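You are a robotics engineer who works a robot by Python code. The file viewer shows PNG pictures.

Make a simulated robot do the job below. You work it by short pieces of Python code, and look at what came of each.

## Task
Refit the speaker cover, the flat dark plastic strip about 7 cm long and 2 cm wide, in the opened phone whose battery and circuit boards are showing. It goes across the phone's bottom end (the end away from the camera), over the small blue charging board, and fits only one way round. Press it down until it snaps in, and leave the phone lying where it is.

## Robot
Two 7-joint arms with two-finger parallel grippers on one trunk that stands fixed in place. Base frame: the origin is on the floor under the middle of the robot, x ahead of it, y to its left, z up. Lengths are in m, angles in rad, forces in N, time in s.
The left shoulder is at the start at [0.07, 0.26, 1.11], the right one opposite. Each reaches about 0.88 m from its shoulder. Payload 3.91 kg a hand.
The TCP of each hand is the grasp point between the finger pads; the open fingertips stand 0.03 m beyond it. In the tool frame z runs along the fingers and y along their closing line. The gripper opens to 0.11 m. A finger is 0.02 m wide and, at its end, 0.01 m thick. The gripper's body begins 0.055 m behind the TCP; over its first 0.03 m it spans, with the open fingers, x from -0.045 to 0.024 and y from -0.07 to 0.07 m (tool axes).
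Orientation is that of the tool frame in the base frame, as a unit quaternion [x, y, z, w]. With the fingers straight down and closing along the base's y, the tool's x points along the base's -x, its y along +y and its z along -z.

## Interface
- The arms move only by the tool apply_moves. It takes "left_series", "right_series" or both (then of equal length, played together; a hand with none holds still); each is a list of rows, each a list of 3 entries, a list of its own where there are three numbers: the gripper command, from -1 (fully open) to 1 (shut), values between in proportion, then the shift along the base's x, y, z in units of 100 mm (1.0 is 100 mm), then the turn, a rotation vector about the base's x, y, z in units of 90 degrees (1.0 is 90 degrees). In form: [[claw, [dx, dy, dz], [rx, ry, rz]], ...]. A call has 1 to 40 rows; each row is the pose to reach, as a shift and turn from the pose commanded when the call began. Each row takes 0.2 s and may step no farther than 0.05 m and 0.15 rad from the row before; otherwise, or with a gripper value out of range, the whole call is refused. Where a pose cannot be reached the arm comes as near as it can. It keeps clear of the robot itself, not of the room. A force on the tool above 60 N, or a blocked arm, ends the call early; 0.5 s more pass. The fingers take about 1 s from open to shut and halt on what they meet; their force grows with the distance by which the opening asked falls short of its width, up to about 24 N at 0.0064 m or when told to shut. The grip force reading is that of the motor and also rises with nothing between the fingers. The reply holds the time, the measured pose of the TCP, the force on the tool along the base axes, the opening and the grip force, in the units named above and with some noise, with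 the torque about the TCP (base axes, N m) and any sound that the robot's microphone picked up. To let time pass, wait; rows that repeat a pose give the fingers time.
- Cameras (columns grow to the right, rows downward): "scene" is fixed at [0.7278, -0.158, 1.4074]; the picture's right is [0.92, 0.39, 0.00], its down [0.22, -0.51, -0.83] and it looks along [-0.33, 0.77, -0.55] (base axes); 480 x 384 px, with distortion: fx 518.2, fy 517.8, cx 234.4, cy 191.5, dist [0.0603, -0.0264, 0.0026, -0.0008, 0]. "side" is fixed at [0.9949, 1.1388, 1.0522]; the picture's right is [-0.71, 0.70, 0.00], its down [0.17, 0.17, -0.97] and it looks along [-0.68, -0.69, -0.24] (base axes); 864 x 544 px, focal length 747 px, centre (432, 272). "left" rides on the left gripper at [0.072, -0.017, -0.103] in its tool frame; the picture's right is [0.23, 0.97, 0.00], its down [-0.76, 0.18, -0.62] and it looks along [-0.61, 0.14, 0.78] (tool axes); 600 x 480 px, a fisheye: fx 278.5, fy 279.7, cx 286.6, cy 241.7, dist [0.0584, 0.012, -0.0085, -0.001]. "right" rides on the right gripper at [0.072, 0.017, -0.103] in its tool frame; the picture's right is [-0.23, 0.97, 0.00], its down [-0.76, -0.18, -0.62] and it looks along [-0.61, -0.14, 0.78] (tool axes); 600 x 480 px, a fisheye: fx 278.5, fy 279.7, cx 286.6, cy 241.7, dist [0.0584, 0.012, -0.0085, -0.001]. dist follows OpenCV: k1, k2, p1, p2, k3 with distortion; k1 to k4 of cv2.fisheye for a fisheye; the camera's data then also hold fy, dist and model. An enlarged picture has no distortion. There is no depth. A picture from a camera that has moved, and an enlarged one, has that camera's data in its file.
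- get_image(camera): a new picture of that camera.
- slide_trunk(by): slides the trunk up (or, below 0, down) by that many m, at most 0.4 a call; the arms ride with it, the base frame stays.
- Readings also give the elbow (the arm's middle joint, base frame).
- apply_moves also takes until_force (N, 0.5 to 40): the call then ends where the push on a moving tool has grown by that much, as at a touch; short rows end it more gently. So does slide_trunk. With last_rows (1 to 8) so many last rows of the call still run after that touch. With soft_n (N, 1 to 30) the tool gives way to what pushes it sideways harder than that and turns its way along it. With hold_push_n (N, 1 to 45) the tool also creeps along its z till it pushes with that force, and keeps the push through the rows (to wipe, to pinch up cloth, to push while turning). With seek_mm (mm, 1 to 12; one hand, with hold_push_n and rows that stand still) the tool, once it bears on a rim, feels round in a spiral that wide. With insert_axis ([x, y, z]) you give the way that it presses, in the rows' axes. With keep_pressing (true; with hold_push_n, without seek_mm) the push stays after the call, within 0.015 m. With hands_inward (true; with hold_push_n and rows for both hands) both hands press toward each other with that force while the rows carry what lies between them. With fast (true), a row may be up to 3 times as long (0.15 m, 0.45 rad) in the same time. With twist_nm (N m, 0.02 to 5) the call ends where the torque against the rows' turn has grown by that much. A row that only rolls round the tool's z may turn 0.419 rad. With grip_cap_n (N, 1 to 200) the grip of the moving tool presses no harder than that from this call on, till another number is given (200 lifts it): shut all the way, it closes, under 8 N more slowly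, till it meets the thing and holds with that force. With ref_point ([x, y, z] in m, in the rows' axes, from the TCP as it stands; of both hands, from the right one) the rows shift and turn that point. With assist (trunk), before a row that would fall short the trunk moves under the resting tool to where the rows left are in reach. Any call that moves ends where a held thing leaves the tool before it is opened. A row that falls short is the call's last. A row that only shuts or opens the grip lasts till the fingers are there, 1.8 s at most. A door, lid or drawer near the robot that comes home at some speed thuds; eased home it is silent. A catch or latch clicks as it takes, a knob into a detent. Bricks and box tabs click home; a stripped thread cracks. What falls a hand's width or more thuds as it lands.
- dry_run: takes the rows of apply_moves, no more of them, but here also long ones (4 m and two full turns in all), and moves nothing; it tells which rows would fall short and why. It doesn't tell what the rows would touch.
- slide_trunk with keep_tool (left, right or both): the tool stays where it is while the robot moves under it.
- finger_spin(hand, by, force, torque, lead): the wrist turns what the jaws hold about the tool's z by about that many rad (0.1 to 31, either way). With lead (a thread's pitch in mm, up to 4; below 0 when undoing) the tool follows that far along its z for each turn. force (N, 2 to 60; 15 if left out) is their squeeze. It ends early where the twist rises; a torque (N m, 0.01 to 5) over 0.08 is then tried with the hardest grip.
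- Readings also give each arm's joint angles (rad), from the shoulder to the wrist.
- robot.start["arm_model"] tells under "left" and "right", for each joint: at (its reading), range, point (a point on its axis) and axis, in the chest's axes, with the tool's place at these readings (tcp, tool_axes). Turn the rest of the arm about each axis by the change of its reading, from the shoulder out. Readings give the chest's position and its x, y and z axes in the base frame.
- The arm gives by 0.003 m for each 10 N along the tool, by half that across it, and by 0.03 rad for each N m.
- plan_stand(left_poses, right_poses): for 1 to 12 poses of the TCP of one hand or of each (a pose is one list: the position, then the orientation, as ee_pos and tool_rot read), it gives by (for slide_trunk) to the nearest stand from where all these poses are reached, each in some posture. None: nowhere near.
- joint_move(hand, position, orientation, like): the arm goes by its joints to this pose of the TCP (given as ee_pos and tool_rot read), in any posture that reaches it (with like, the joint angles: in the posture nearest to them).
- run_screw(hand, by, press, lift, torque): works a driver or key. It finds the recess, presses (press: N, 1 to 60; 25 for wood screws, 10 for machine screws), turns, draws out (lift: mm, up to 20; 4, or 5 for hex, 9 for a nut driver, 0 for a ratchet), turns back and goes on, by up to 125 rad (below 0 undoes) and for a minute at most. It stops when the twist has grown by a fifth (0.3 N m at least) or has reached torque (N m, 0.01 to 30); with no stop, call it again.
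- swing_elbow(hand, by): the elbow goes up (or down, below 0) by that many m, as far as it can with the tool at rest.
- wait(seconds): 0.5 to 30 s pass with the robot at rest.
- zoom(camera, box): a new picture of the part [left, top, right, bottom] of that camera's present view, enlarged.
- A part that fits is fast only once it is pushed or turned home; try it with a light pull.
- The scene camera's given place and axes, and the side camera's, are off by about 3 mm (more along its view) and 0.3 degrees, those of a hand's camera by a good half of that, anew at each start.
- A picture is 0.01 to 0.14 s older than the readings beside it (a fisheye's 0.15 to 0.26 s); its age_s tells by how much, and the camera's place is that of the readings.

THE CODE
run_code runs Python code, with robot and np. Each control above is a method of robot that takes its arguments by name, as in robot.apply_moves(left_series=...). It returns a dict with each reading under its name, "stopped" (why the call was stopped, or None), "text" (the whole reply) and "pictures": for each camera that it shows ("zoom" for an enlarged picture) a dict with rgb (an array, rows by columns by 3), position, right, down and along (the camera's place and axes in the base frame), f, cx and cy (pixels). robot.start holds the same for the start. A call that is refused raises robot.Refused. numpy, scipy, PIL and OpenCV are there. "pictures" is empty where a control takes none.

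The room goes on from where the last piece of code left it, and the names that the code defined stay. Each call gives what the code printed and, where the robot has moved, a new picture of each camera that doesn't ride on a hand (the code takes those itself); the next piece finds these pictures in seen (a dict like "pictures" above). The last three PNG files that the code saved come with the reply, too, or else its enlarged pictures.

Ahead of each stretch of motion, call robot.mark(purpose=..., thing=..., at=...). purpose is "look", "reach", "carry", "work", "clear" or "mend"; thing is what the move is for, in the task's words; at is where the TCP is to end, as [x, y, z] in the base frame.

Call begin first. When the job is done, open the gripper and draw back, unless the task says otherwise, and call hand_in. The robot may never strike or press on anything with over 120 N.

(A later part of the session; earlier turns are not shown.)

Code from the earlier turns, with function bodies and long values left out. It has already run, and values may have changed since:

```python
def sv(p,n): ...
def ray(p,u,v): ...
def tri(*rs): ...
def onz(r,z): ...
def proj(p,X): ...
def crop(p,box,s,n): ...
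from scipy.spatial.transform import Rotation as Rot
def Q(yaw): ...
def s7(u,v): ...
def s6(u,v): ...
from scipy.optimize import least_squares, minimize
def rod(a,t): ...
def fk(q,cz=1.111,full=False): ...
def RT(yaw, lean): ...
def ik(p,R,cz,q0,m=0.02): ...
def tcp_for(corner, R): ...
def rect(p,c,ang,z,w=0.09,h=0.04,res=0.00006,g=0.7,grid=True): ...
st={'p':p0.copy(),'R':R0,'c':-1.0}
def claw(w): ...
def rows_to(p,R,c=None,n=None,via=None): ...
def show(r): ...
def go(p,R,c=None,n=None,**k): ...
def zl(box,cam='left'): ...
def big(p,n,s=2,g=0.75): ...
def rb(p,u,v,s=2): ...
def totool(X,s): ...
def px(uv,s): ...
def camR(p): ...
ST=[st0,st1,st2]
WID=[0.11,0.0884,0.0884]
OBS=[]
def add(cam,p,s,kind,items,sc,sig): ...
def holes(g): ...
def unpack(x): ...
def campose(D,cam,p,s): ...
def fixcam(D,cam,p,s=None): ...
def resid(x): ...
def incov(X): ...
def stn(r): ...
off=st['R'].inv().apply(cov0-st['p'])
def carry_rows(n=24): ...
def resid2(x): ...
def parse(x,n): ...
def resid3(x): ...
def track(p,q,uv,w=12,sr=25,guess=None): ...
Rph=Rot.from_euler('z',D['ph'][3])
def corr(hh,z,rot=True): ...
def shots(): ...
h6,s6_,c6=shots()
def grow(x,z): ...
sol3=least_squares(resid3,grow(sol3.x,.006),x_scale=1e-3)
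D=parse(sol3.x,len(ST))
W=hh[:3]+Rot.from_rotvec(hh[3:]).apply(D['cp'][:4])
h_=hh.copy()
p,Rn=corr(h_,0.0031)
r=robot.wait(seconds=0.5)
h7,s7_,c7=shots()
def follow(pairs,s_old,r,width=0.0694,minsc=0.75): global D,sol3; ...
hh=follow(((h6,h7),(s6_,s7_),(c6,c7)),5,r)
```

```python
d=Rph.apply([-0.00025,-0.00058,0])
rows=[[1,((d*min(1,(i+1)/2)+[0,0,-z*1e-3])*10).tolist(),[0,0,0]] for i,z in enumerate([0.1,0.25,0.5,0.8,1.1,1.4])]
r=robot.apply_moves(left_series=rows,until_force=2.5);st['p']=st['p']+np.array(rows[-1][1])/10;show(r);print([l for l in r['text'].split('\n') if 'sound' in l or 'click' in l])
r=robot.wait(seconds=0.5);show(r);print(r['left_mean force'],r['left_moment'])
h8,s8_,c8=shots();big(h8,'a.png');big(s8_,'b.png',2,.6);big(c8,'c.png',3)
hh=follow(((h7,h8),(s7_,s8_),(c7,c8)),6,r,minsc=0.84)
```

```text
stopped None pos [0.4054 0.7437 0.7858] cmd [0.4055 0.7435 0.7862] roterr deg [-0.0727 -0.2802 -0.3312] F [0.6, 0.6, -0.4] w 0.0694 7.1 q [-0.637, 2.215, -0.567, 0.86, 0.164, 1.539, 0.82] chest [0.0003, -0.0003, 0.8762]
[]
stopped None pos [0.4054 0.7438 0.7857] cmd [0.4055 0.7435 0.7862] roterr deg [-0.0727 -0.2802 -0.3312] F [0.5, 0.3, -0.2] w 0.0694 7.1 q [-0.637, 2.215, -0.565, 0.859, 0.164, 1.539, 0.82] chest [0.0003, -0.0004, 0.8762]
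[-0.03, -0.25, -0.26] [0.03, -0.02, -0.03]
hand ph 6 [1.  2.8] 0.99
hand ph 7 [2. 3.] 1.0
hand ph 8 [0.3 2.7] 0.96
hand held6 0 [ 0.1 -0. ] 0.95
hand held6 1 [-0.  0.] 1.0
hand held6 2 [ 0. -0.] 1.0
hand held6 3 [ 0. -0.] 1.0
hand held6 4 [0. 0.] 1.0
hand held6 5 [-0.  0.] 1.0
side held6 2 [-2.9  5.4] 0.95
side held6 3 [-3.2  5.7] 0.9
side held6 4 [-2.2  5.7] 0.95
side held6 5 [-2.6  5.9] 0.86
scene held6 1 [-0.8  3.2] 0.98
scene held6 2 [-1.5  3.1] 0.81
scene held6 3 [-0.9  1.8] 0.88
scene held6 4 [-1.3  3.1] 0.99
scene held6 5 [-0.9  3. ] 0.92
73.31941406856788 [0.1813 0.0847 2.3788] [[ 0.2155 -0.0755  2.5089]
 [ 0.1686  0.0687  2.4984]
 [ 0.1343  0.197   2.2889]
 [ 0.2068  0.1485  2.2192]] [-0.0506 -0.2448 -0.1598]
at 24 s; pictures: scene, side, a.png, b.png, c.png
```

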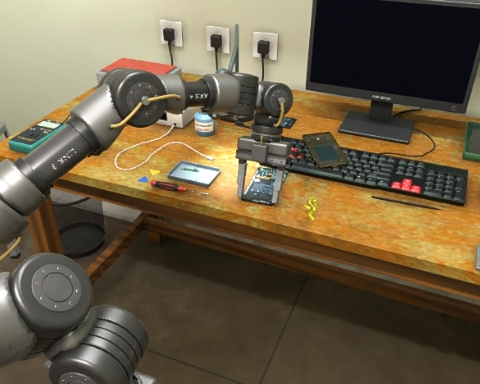

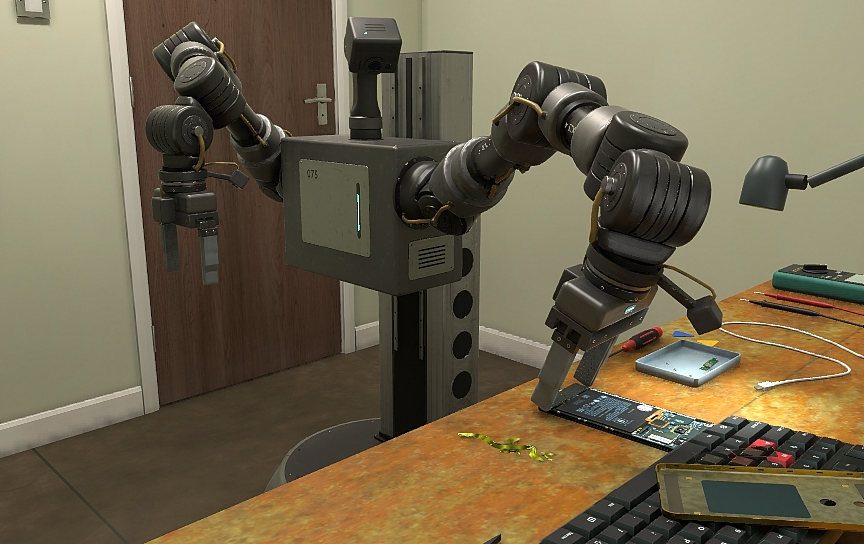

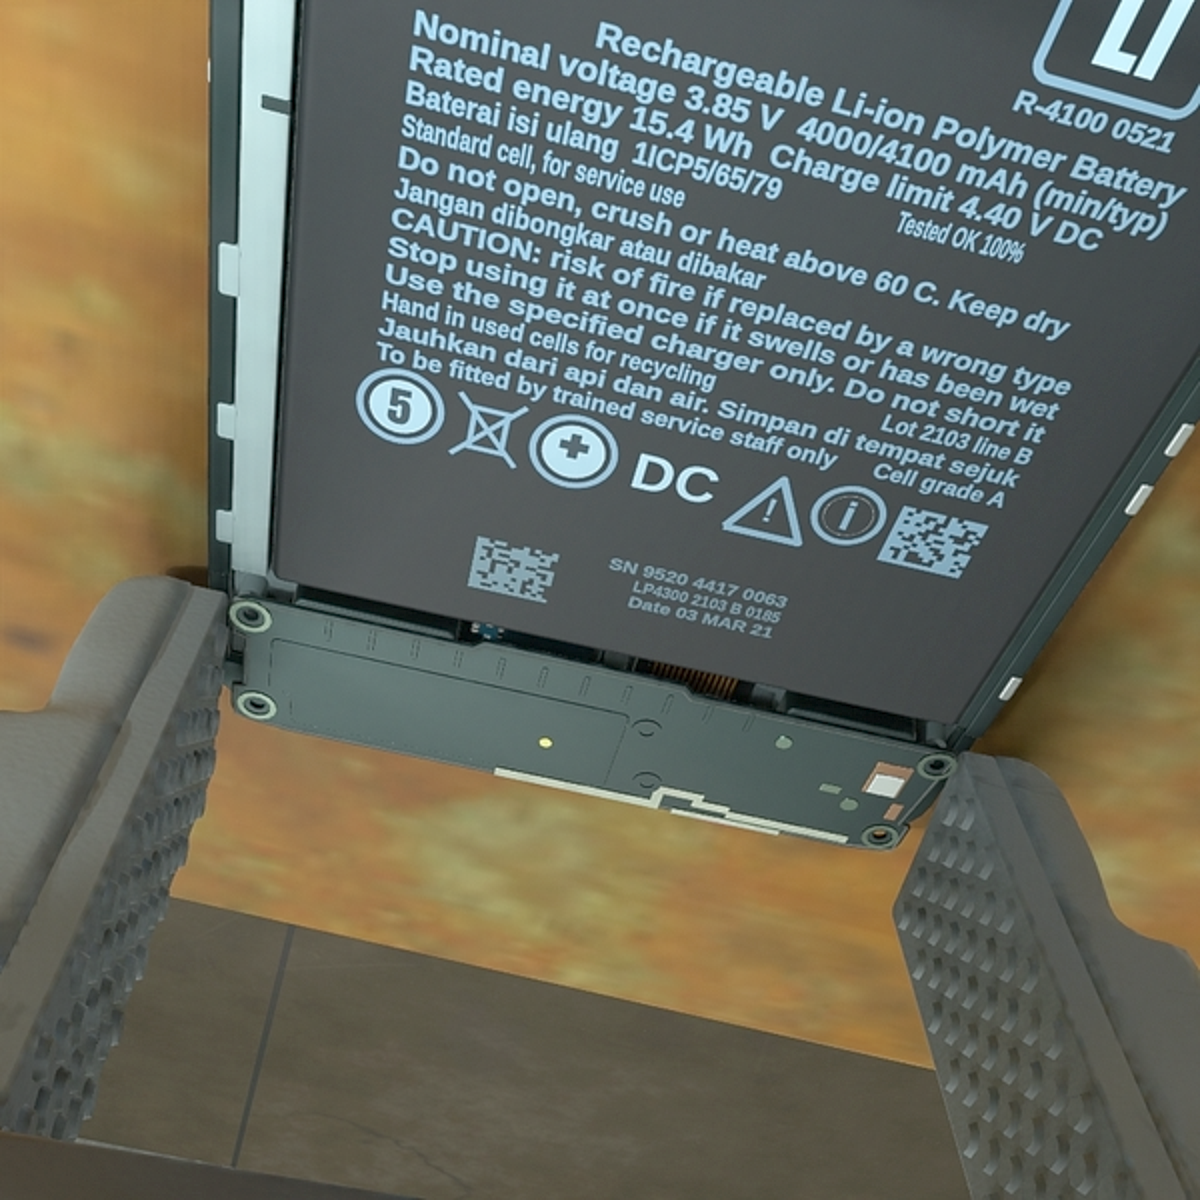

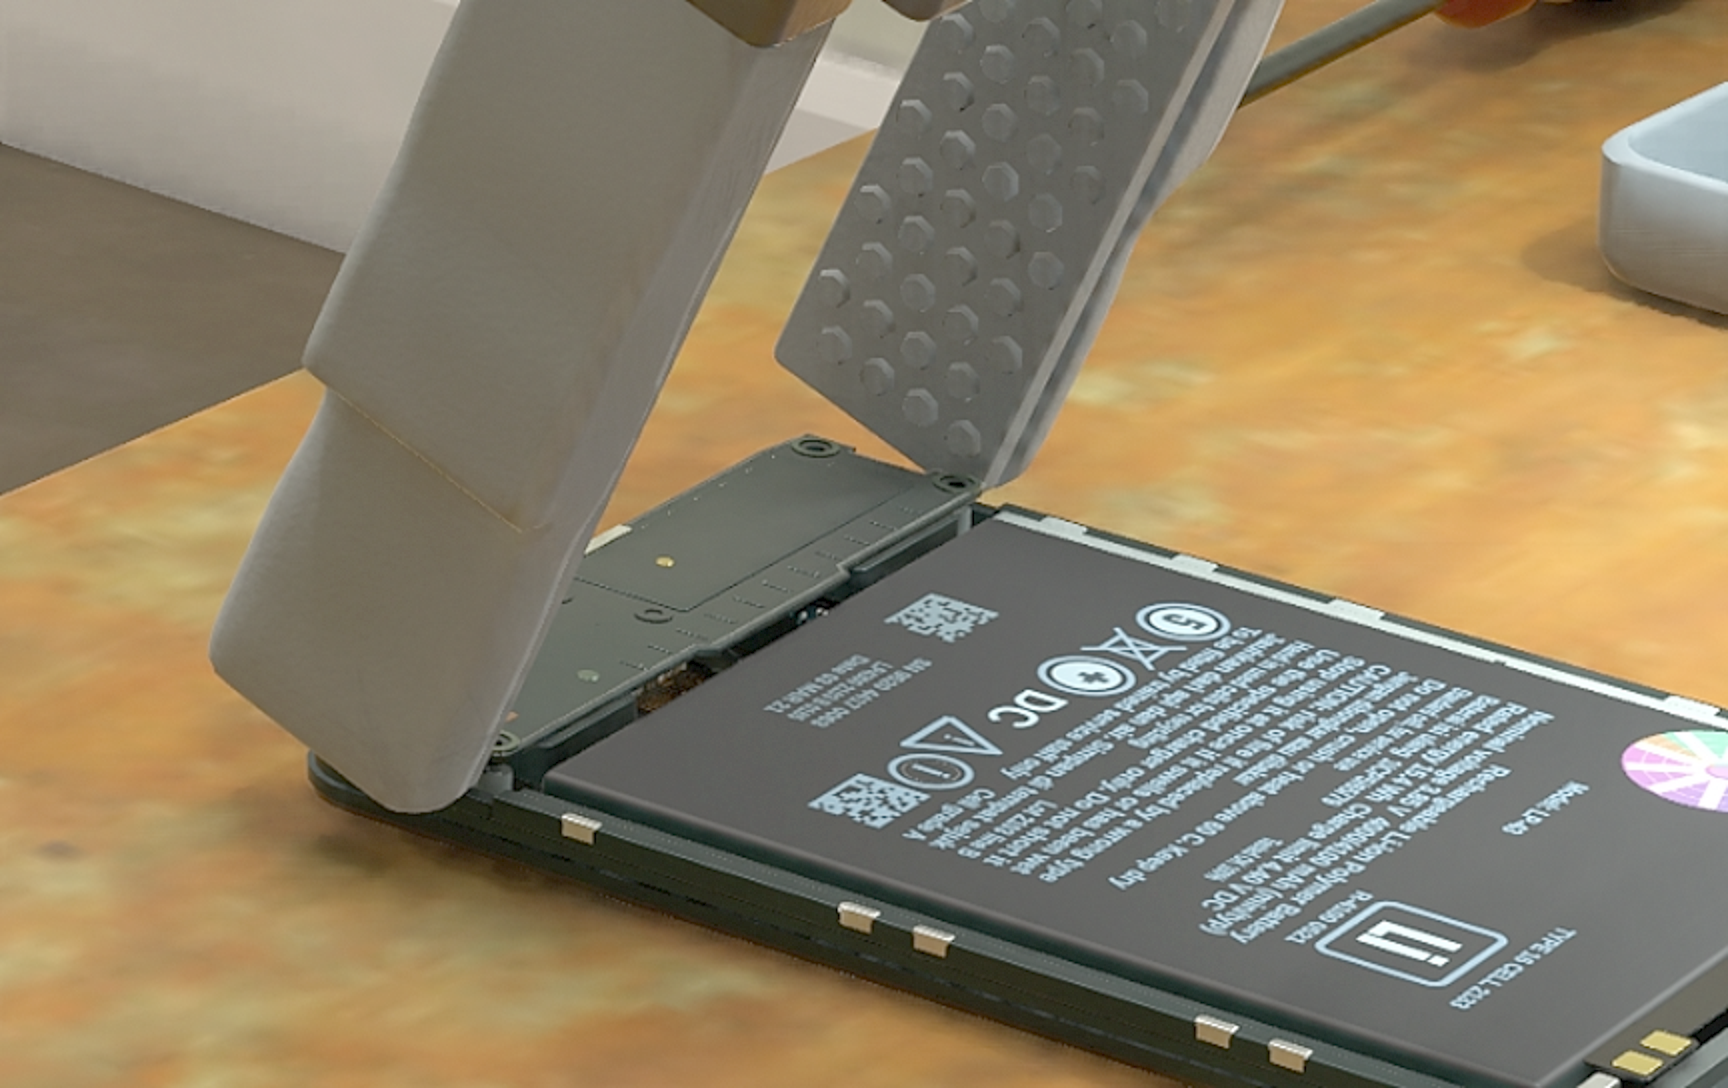

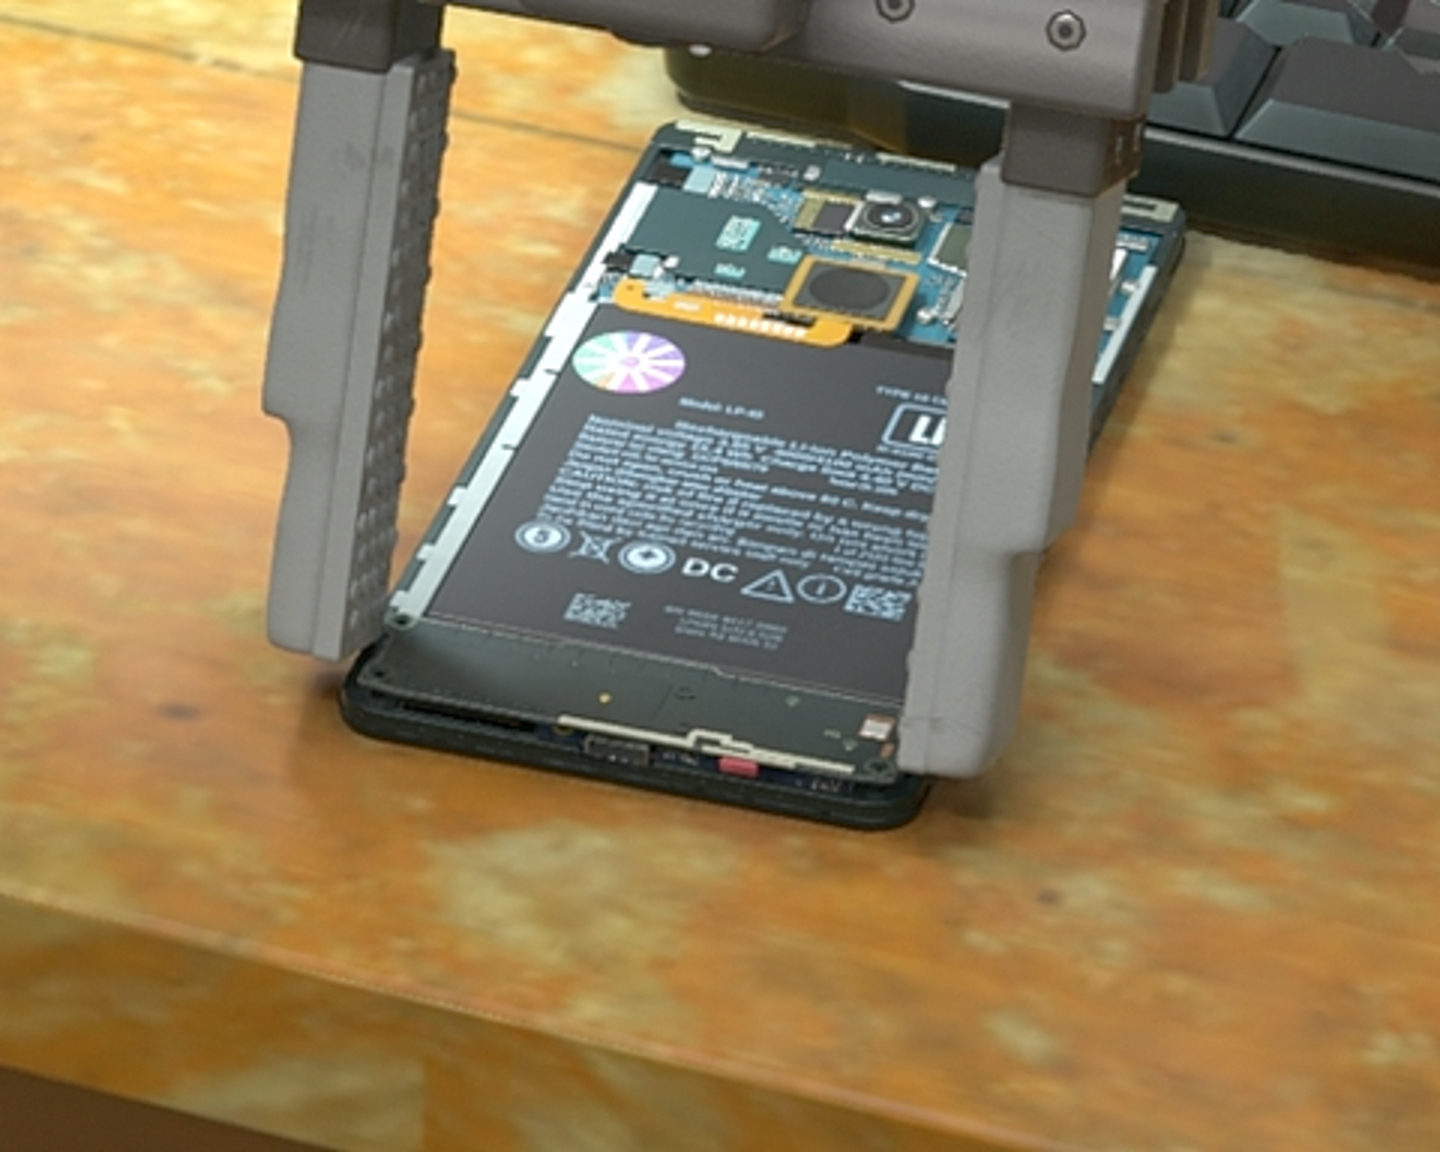

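```python
dz=[-0.0005,0,-0.003]
r=robot.apply_moves(left_series=[[1,dz,[0,0,0]],[claw(0.070),dz,[0,0,0]],[claw(0.073),dz,[0,0,0]],[claw(0.076),dz,[0,0,0]]])
st['p']=st['p']+np.array(dz)/10;st['c']=claw(0.076);show(r)
def extra(r): print([l for l in r['text'].split('\n') if not l.startswith(('left_','right_','chest','trunk'))])
extra(r)
r=robot.wait(seconds=0.5);show(r);print(r['left_mean force'],r['left_moment'])
h9,s9_,c9=shots();big(h9,'a.png');big(s9_,'b.png',2,.6);big(c9,'c.png',3)
hh=follow(((h8,h9),(s8_,s9_),(c8,c9)),7,r,minsc=0.8)
```

```text
stopped None pos [0.4054 0.7442 0.7855] cmd [0.4054 0.7435 0.7859] roterr deg [-0.0727 -0.2802 -0.3312] F [-0.8, 0.5, -0.6] w 0.0761 0.0 q [-0.641, 2.213, -0.564, 0.855, 0.164, 1.541, 0.82] chest [0.0004, -0.0003, 0.8762]
['time_s: 25.3', "left joints allow a turn about the tool's z of: [4.014, -2.618]"]
stopped None pos [0.4054 0.7442 0.7855] cmd [0.4054 0.7435 0.7859] roterr deg [-0.0727 -0.2802 -0.3312] F [0.0, 0.4, 0.7] w 0.0761 0.2 q [-0.641, 2.213, -0.564, 0.855, 0.164, 1.541, 0.82] chest [0.0004, -0.0003, 0.8762]
[0.28, -0.07, 0.15] [0.0, 0.0, -0.03]
hand ph 6 [-0.3  3.8] 0.98
hand ph 7 [-0.3  3.1] 0.94
hand ph 8 [-0.2  4.1] 0.99
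hand held7 0 [-0.1 -2.1] 0.85
hand held7 1 [0.1 0.9] 0.91
hand held7 2 [0.4 1.7] 0.86
hand held7 3 [ 1.2 -1.1] 0.93
hand held7 4 [0.4 0.5] 0.93
hand held7 5 [ 0.1 -1.6] 0.94
side held7 2 [-1.1  1.2] 0.97
side held7 3 [-24.6  20.2] 0.56
side held7 4 [-1.   3.3] 0.94
side held7 5 [-1.2  6.6] 0.87
scene held7 1 [13.3  2.2] 0.57
scene held7 3 [0.6 1.1] 0.9
scene held7 4 [0.5 0.2] 0.94
scene held7 5 [ 5.  -1.1] 0.41
100.22223087825621 [0.2805 0.0696 1.7205] [[ 0.3206 -0.1131  1.4055]
 [ 0.2811 -0.0246  1.5613]
 [ 0.2149  0.2116  2.0654]
 [ 0.3054  0.2044  1.8501]] [-0.7082  0.3857 -0.2099]
at 26 s; pictures: scene, side, a.png, b.png, c.png
```

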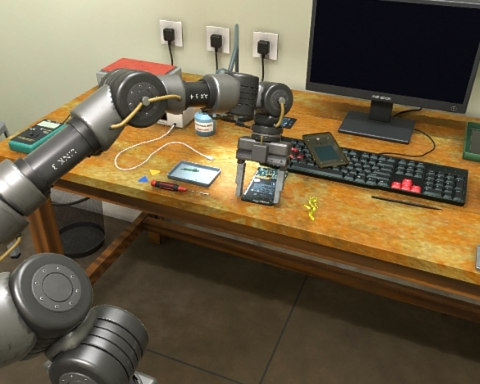

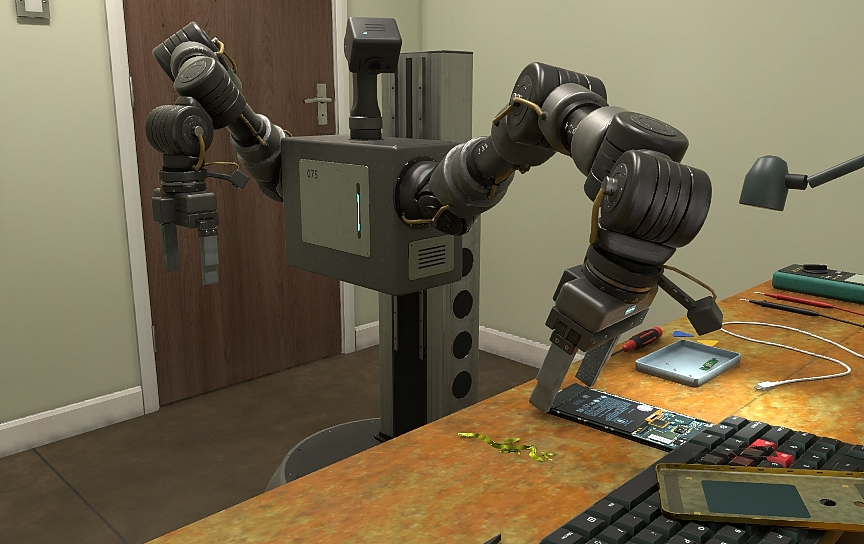

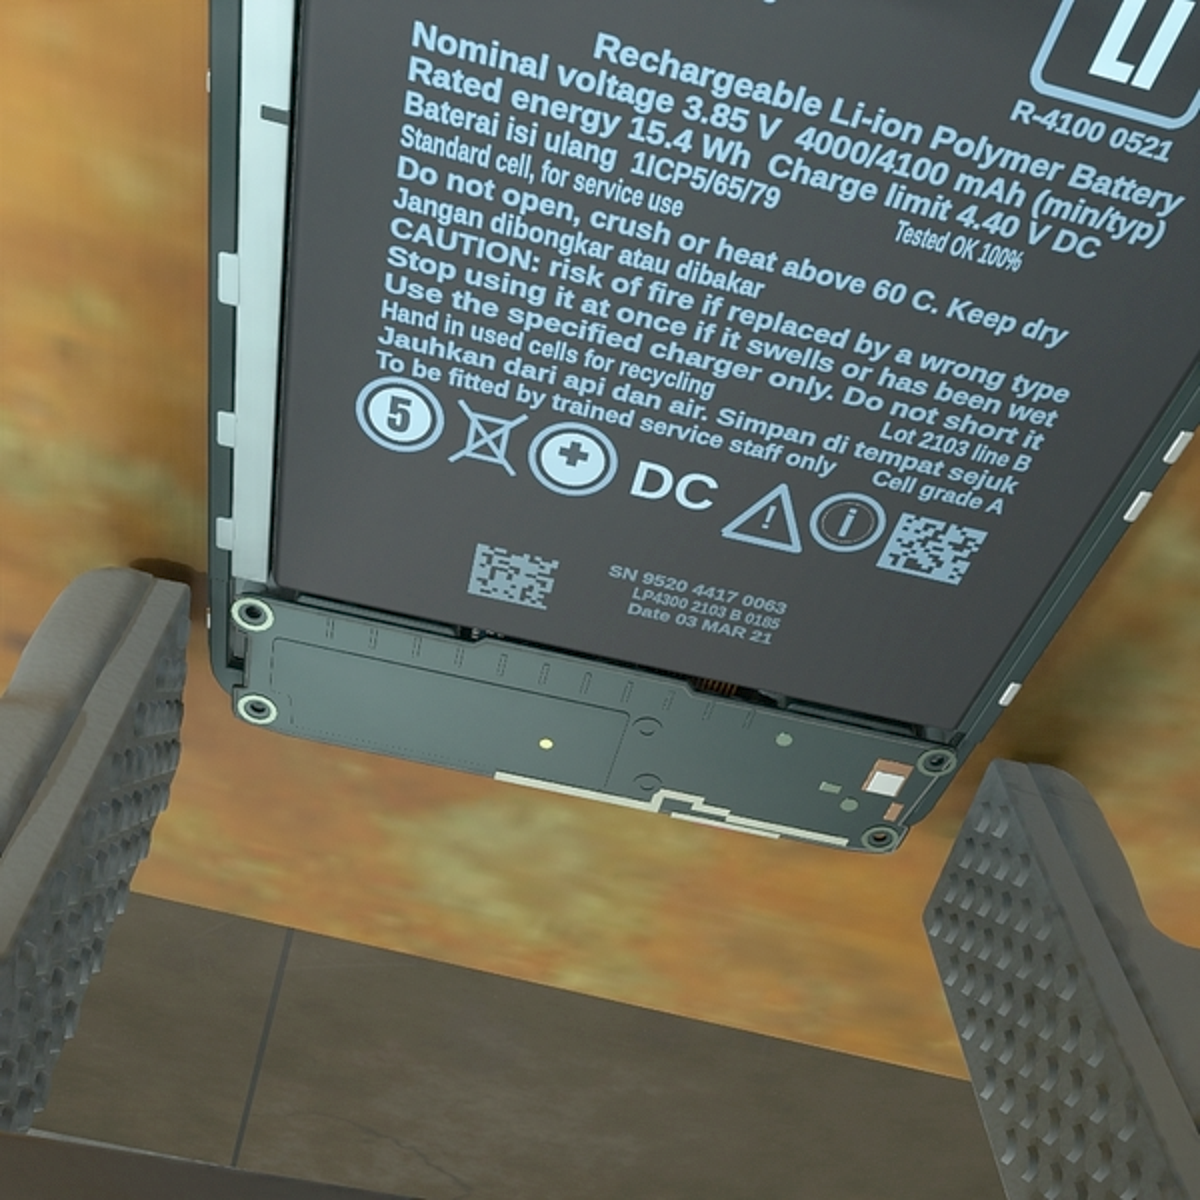

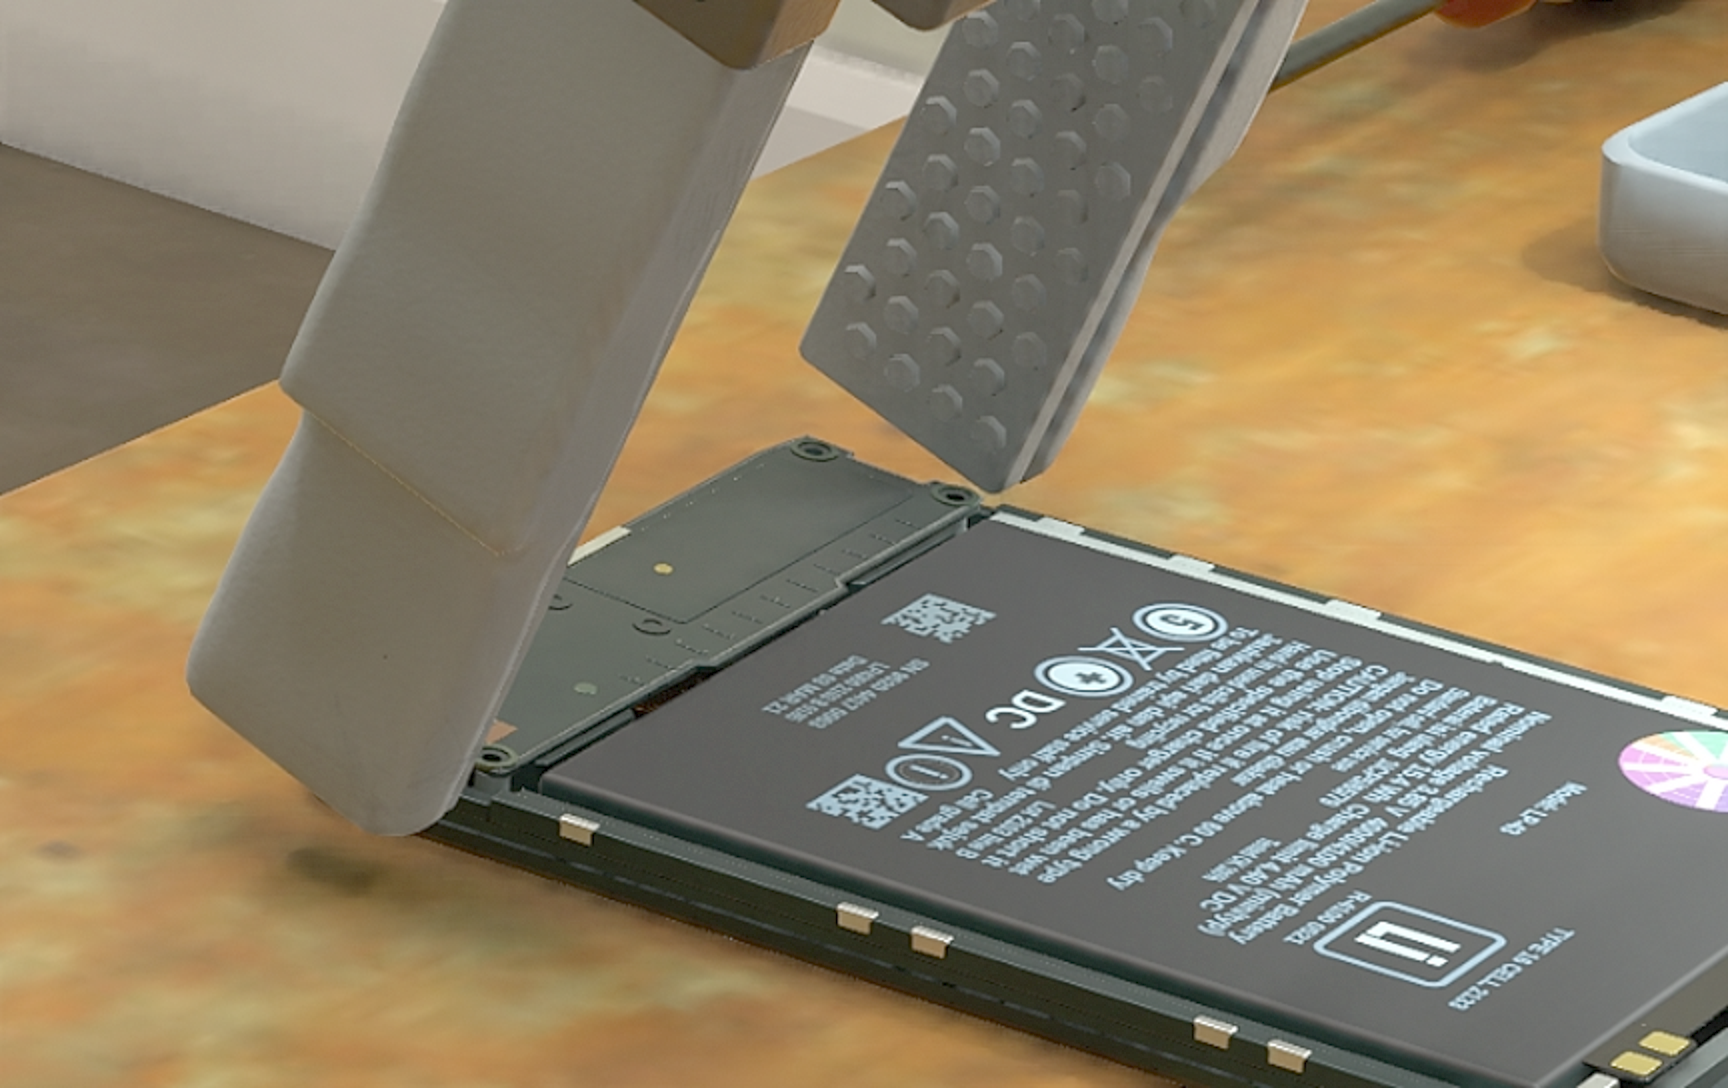

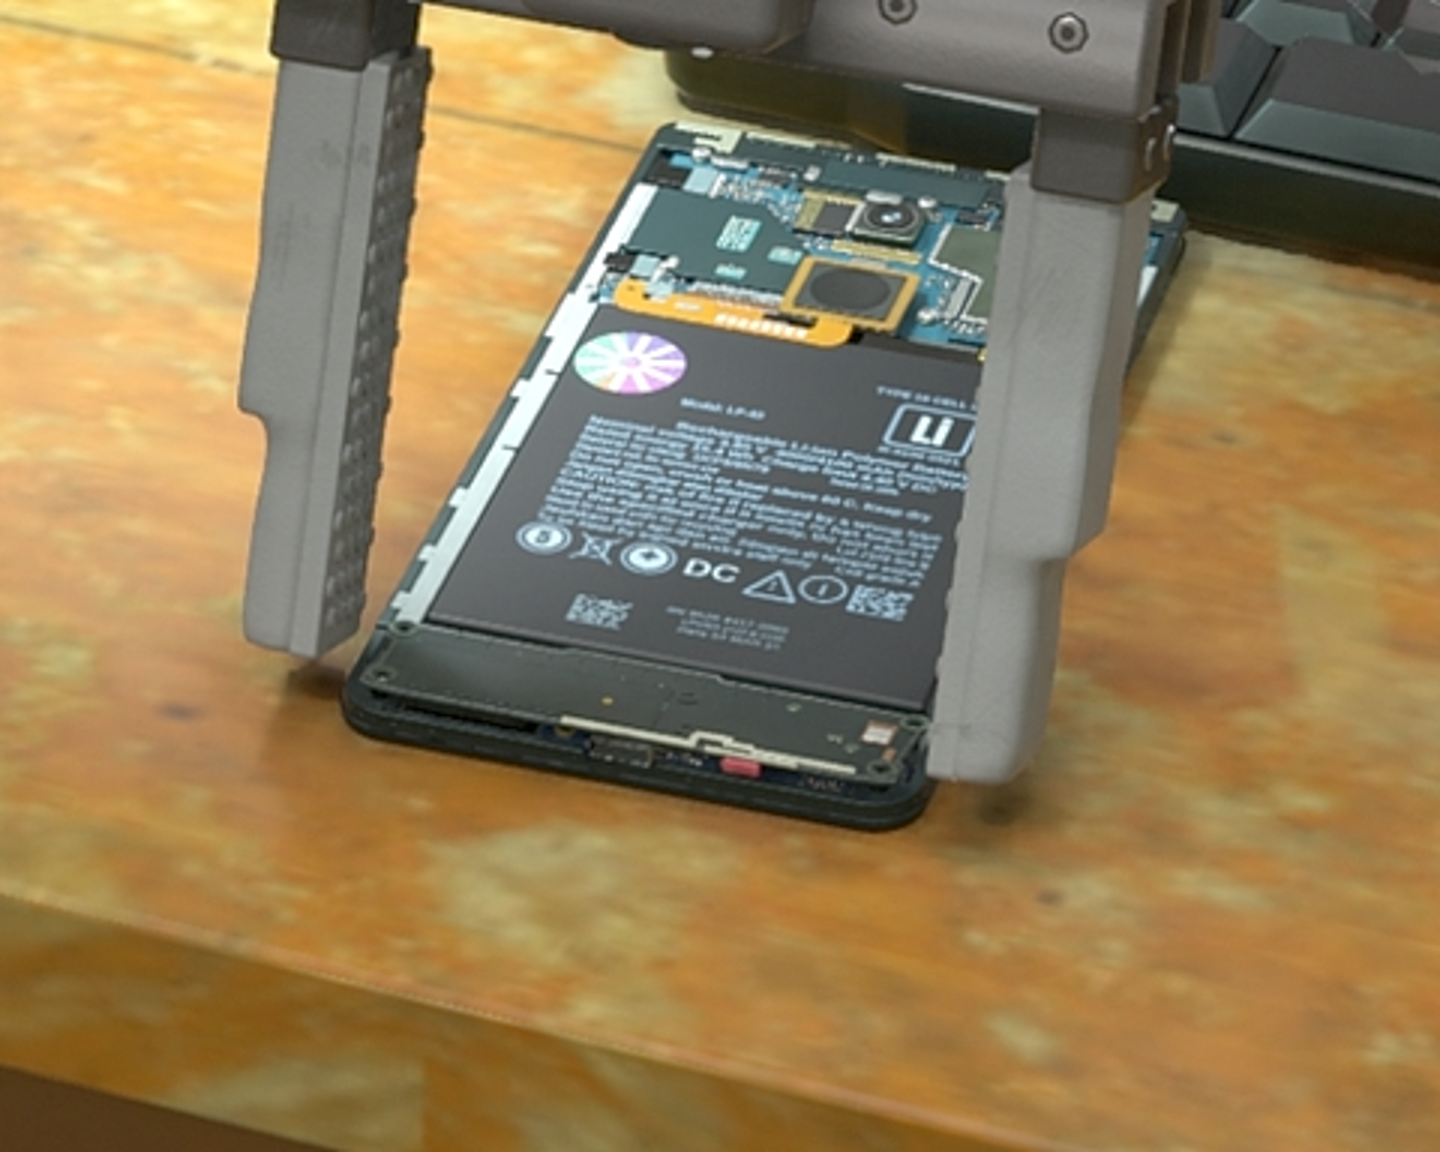

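```python
Sx=D['st'][-1]
tip_act=Sx[0]+Sx[1].apply([0,0,D['fin'][2]]);tip_cmd=st['p']+st['R'].apply([0,0,0.03]);bias=tip_act-tip_cmd;print(bias)
Rv=RT(np.degrees(D['ph'][3])-90,0)
tip_t=D['ph'][:3]+Rph.apply([0.0003,-0.0013,0.0065])-bias
rows=[];n=11;rv=(Rv*st['R'].inv()).as_rotvec()
cor0=st['p']+st['R'].apply([0.01,0,0.03]);cor1=tip_t+Rv.apply([0.01,0,0])
sm=lambda t:(lambda u:u*u*(3-2*u))(float(np.clip(t,0,1)))
for i in range(1,n+1):
    t=i/n;u=sm((t-0.1)/0.9);R=Rot.from_rotvec(rv*u)*st['R']
    c=cor0+(cor1-cor0)*u;c[2]=cor0[2]+0.0095*sm(t/0.3)+(cor1[2]-cor0[2]-0.0095)*sm((t-.6)/.4)
    p=c-R.apply([0.01,0,0.03]);w=0.076+(0.030-0.076)*sm((t-0.28)/0.6)
    rows.append([claw(w),((p-st['p'])*10).tolist(),(rv*u/(np.pi/2)).tolist()])
d=robot.dry_run(left_series=rows);print(d['text'])
if 'short' not in d['text']:
    robot.mark(purpose='reach',thing='speaker cover',at=p.tolist())
    r=robot.apply_moves(left_series=rows);st.update(p=p,R=Rv,c=rows[-1][0]);show(r);extra(r)
    r=robot.wait(seconds=0.5)
    h10,s10,c10=shots();big(h10,'a.png');big(s10,'b.png',2,.6);big(c10,'c.png',3)
```

```text
[-0.0004  0.001  -0.0004]
every row is in reach
stopped None pos [0.4049 0.7326 0.791 ] cmd [0.4059 0.7336 0.7915] roterr deg [-0.0062  0.162  -0.0569] F [0.3, 0.3, -0.2] w 0.0463 0.0 q [-0.592, 2.532, -0.867, 1.281, 0.23, 1.033, 0.84] chest [0.0004, -0.0004, 0.8757]
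['time_s: 28.5', "left joints allow a turn about the tool's z of: [4.538, -3.142]"]
at 29 s; pictures: scene, side, a.png, b.png, c.png
```

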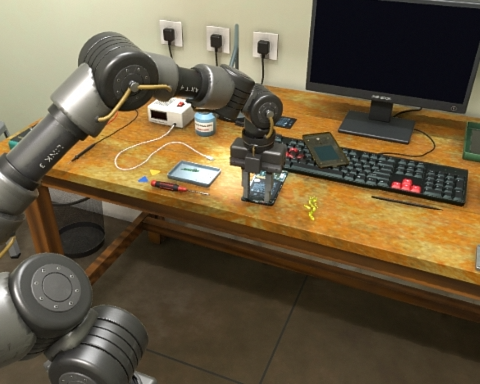

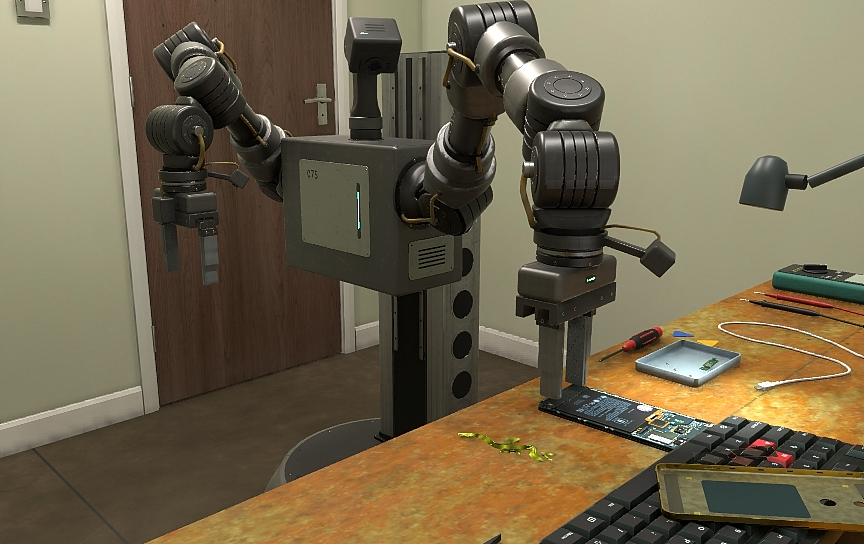

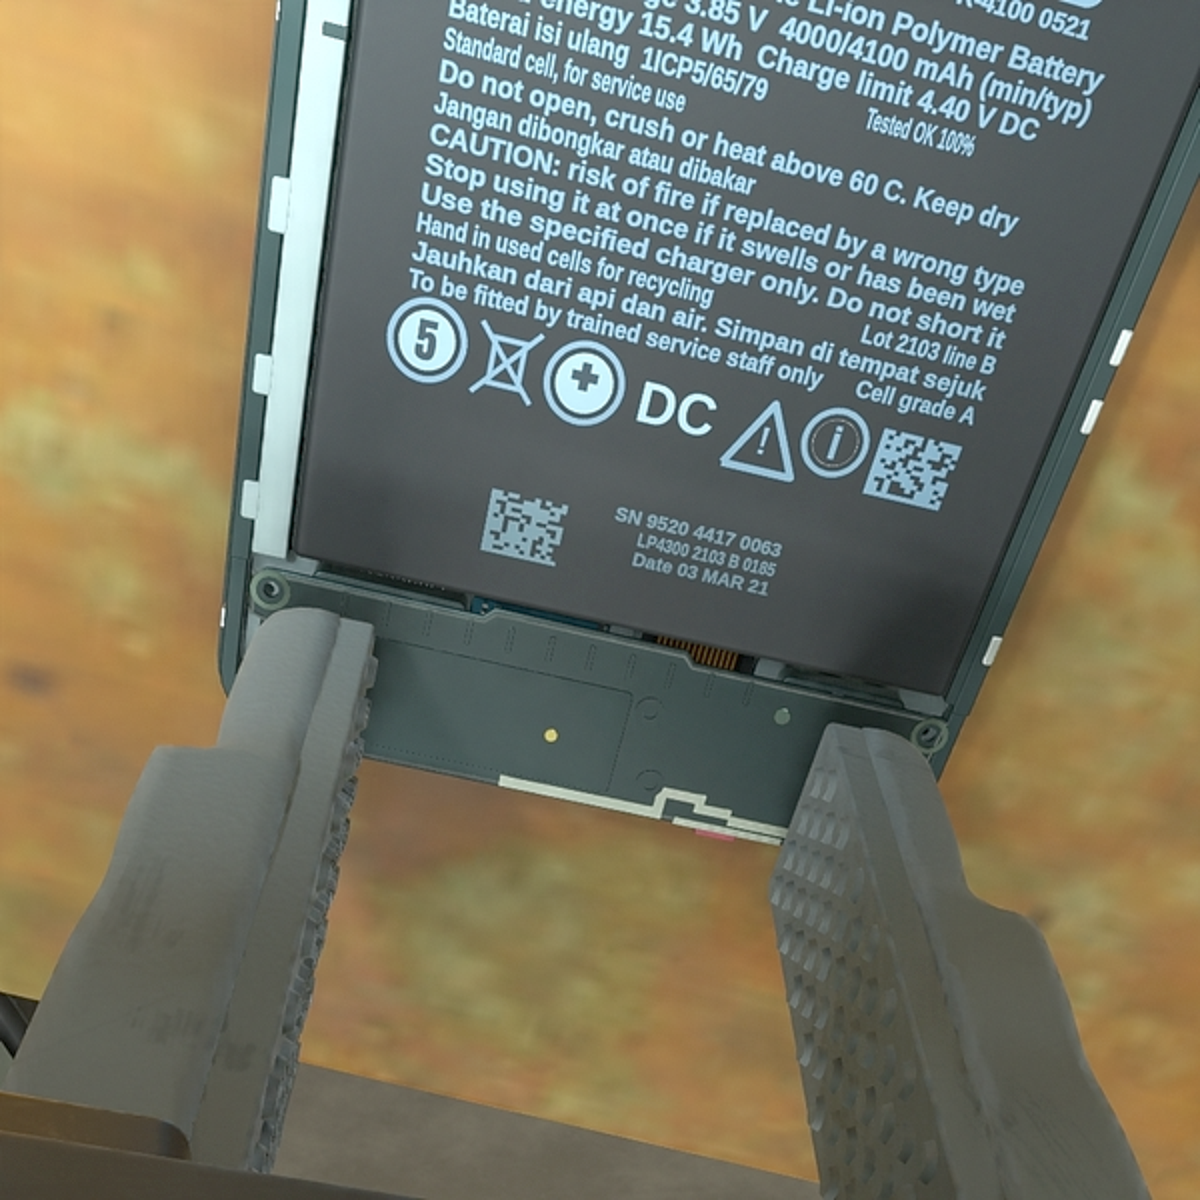

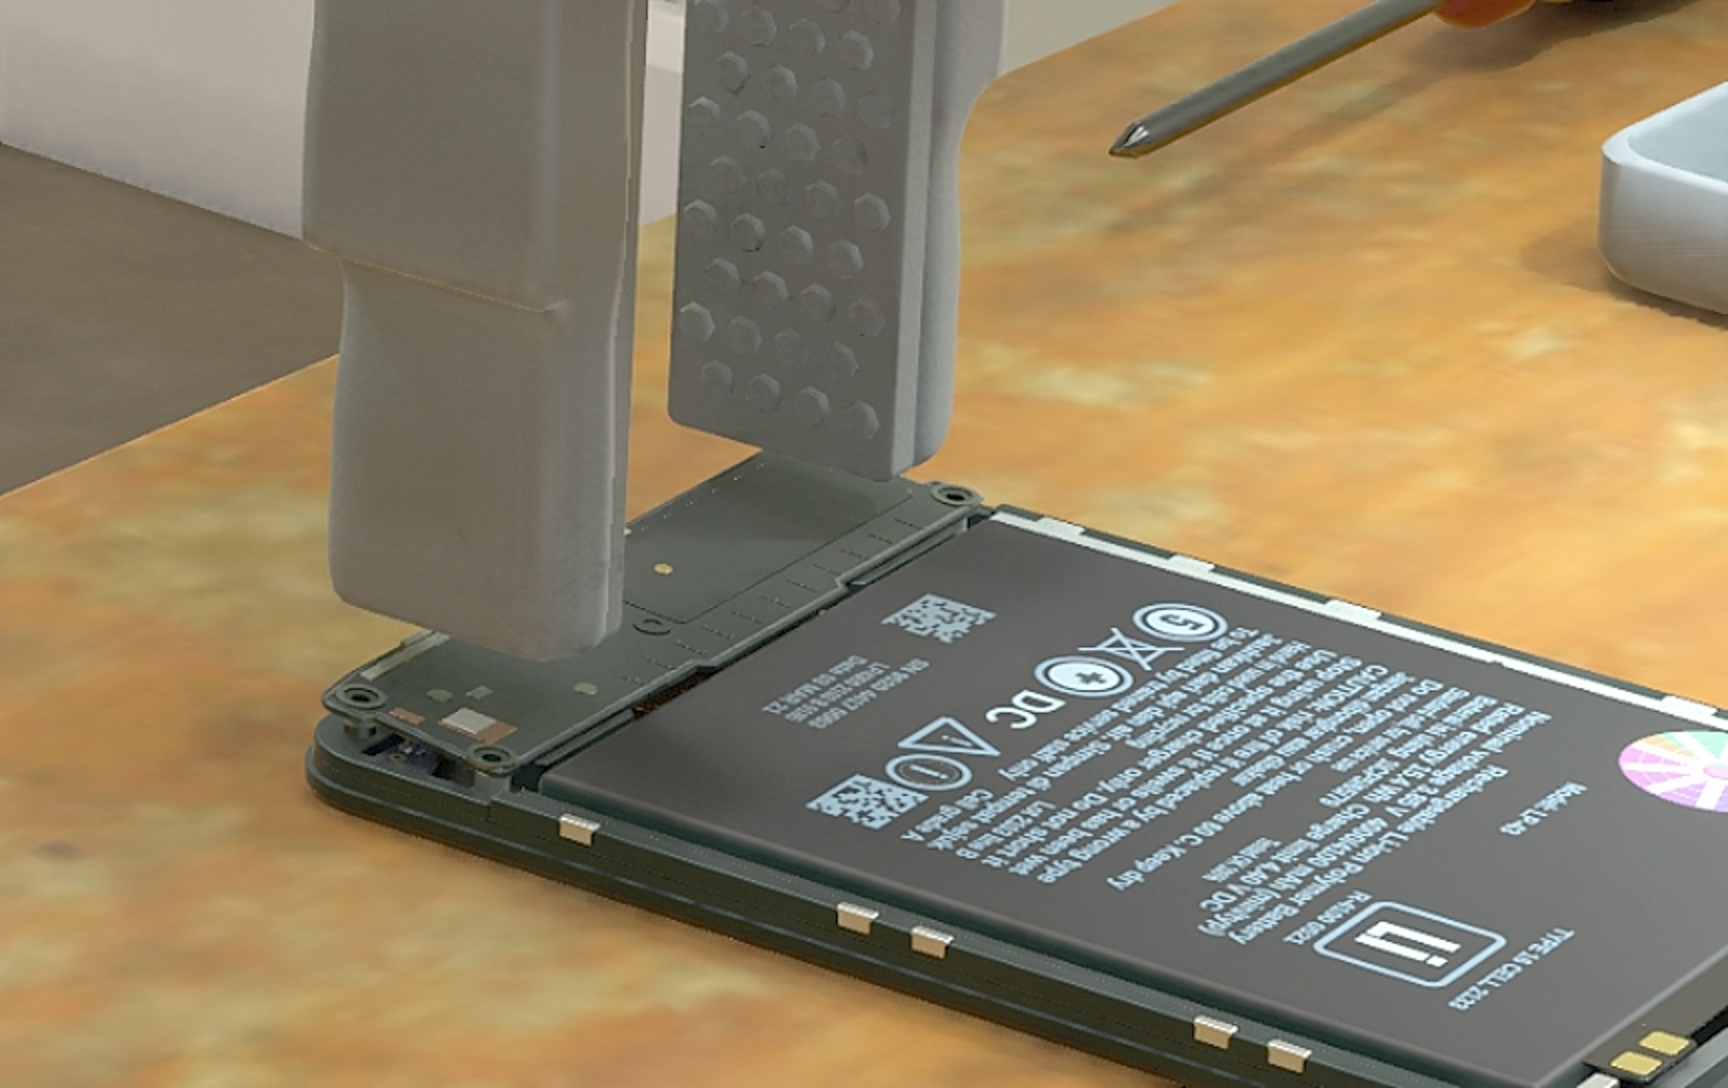

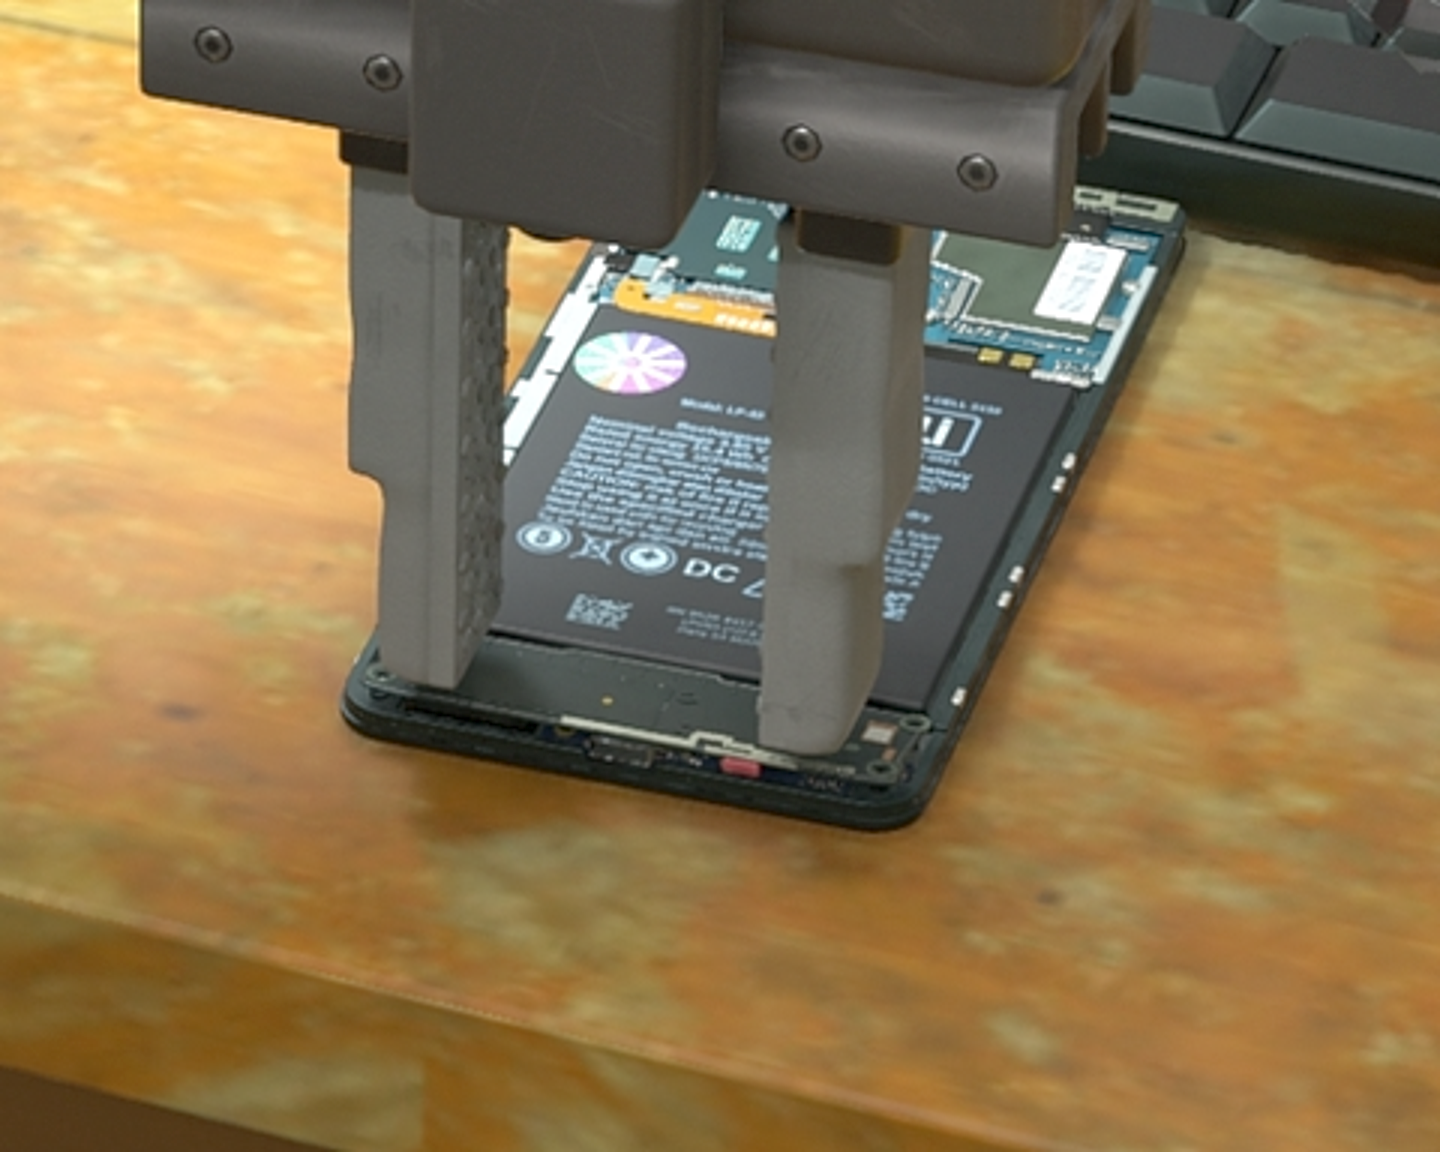

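```python
r=robot.wait(seconds=0.7);show(r)
S10=fixcam(D,'side',s10);C10=fixcam(D,'scene',c10)
def inph(X): return Rph.inv().apply(X-D['ph'][:3])*1000
for n,a,b in (('h0',(492,754),(917,722)),('h1',(356,694),(881,768))): print(n,inph(tri(rb(S10,*a),rb(C10,*b,s=3))[0]))
fc=inph(tri(rb(S10,667,421),rb(C10,458,690,3))[0]);print('finger corner',fc)
dy=float(np.clip(-11.2-fc[1],-2,2.5))*1e-3
d=Rph.apply([0,dy,0])
zs=[1.2,2.4,3.3]+list(np.arange(4.0,11.6,0.6))
rows=[[st['c'],((d*min(1,(i+1)/2)+[0,0,-z*1e-3])*10).tolist(),[0,0,0]] for i,z in enumerate(zs)]
robot.mark(purpose='work',thing='speaker cover',at=(st['p']+d-[0,0,0.0055]).tolist())
r=robot.apply_moves(left_series=rows,until_force=15);print(r['text'])
h11,s11,c11=shots();big(h11,'a.png');big(s11,'b.png',2,.6);big(c11,'c.png',3)
```

```text
stopped None pos [0.4048 0.7325 0.791 ] cmd [0.4059 0.7336 0.7915] roterr deg [ 0.0779  0.0841 -0.0569] F [0.0, -0.8, -0.8] w 0.0314 0.0 q [-0.592, 2.532, -0.867, 1.281, 0.23, 1.033, 0.84] chest [0.0003, -0.0004, 0.8757]
h0 [33.8606  6.1558  1.4563]
h1 [32.6673 -6.2689  2.3246]
finger corner [-19.6811 -11.9843   6.4197]
time_s: 33.3
left_ee_pos: [0.4052, 0.7338, 0.7868]
left_tool_rot: [0.679, 0.734, 0.002, -0.002]
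left_wrist_force: [0.1, 2.0, 12.0]
left_moment: [0.01, 0.03, -0.02]
left_width: 0.0314
left_finger_force: 0.1
left_joint angles: [-0.602, 2.525, -0.86, 1.281, 0.227, 1.019, 0.836]
left_elbow: [0.2511, 0.4968, 1.104]
right_ee_pos: [0.4785, 0.0953, 0.8073]
right_tool_rot: [0.0, 1.0, 0.001, 0.0]
right_wrist_force: [0.7, -0.8, -0.1]
right_moment: [0.01, 0.02, -0.01]
right_width: 0.1098
right_finger_force: 0.0
right_joint angles: [2.316, -0.297, -2.033, 1.342, -1.028, 0.843, -3.005]
right_elbow: [0.3387, -0.1242, 1.1052]
left joints allow a turn about the tool's z of: [4.538, -3.142]
trunk travel left (down, up): [-0.385, 0.555]
chest position: [-0.0016, -0.0018, 0.8749]
chest axes: [[1.0, 0.0001, 0.0008], [-0.0001, 1.0, 0.0011], [-0.0008, -0.0011, 1.0]]
heard: snap
at 33 s; pictures: scene, side, a.png, b.png, c.png
```

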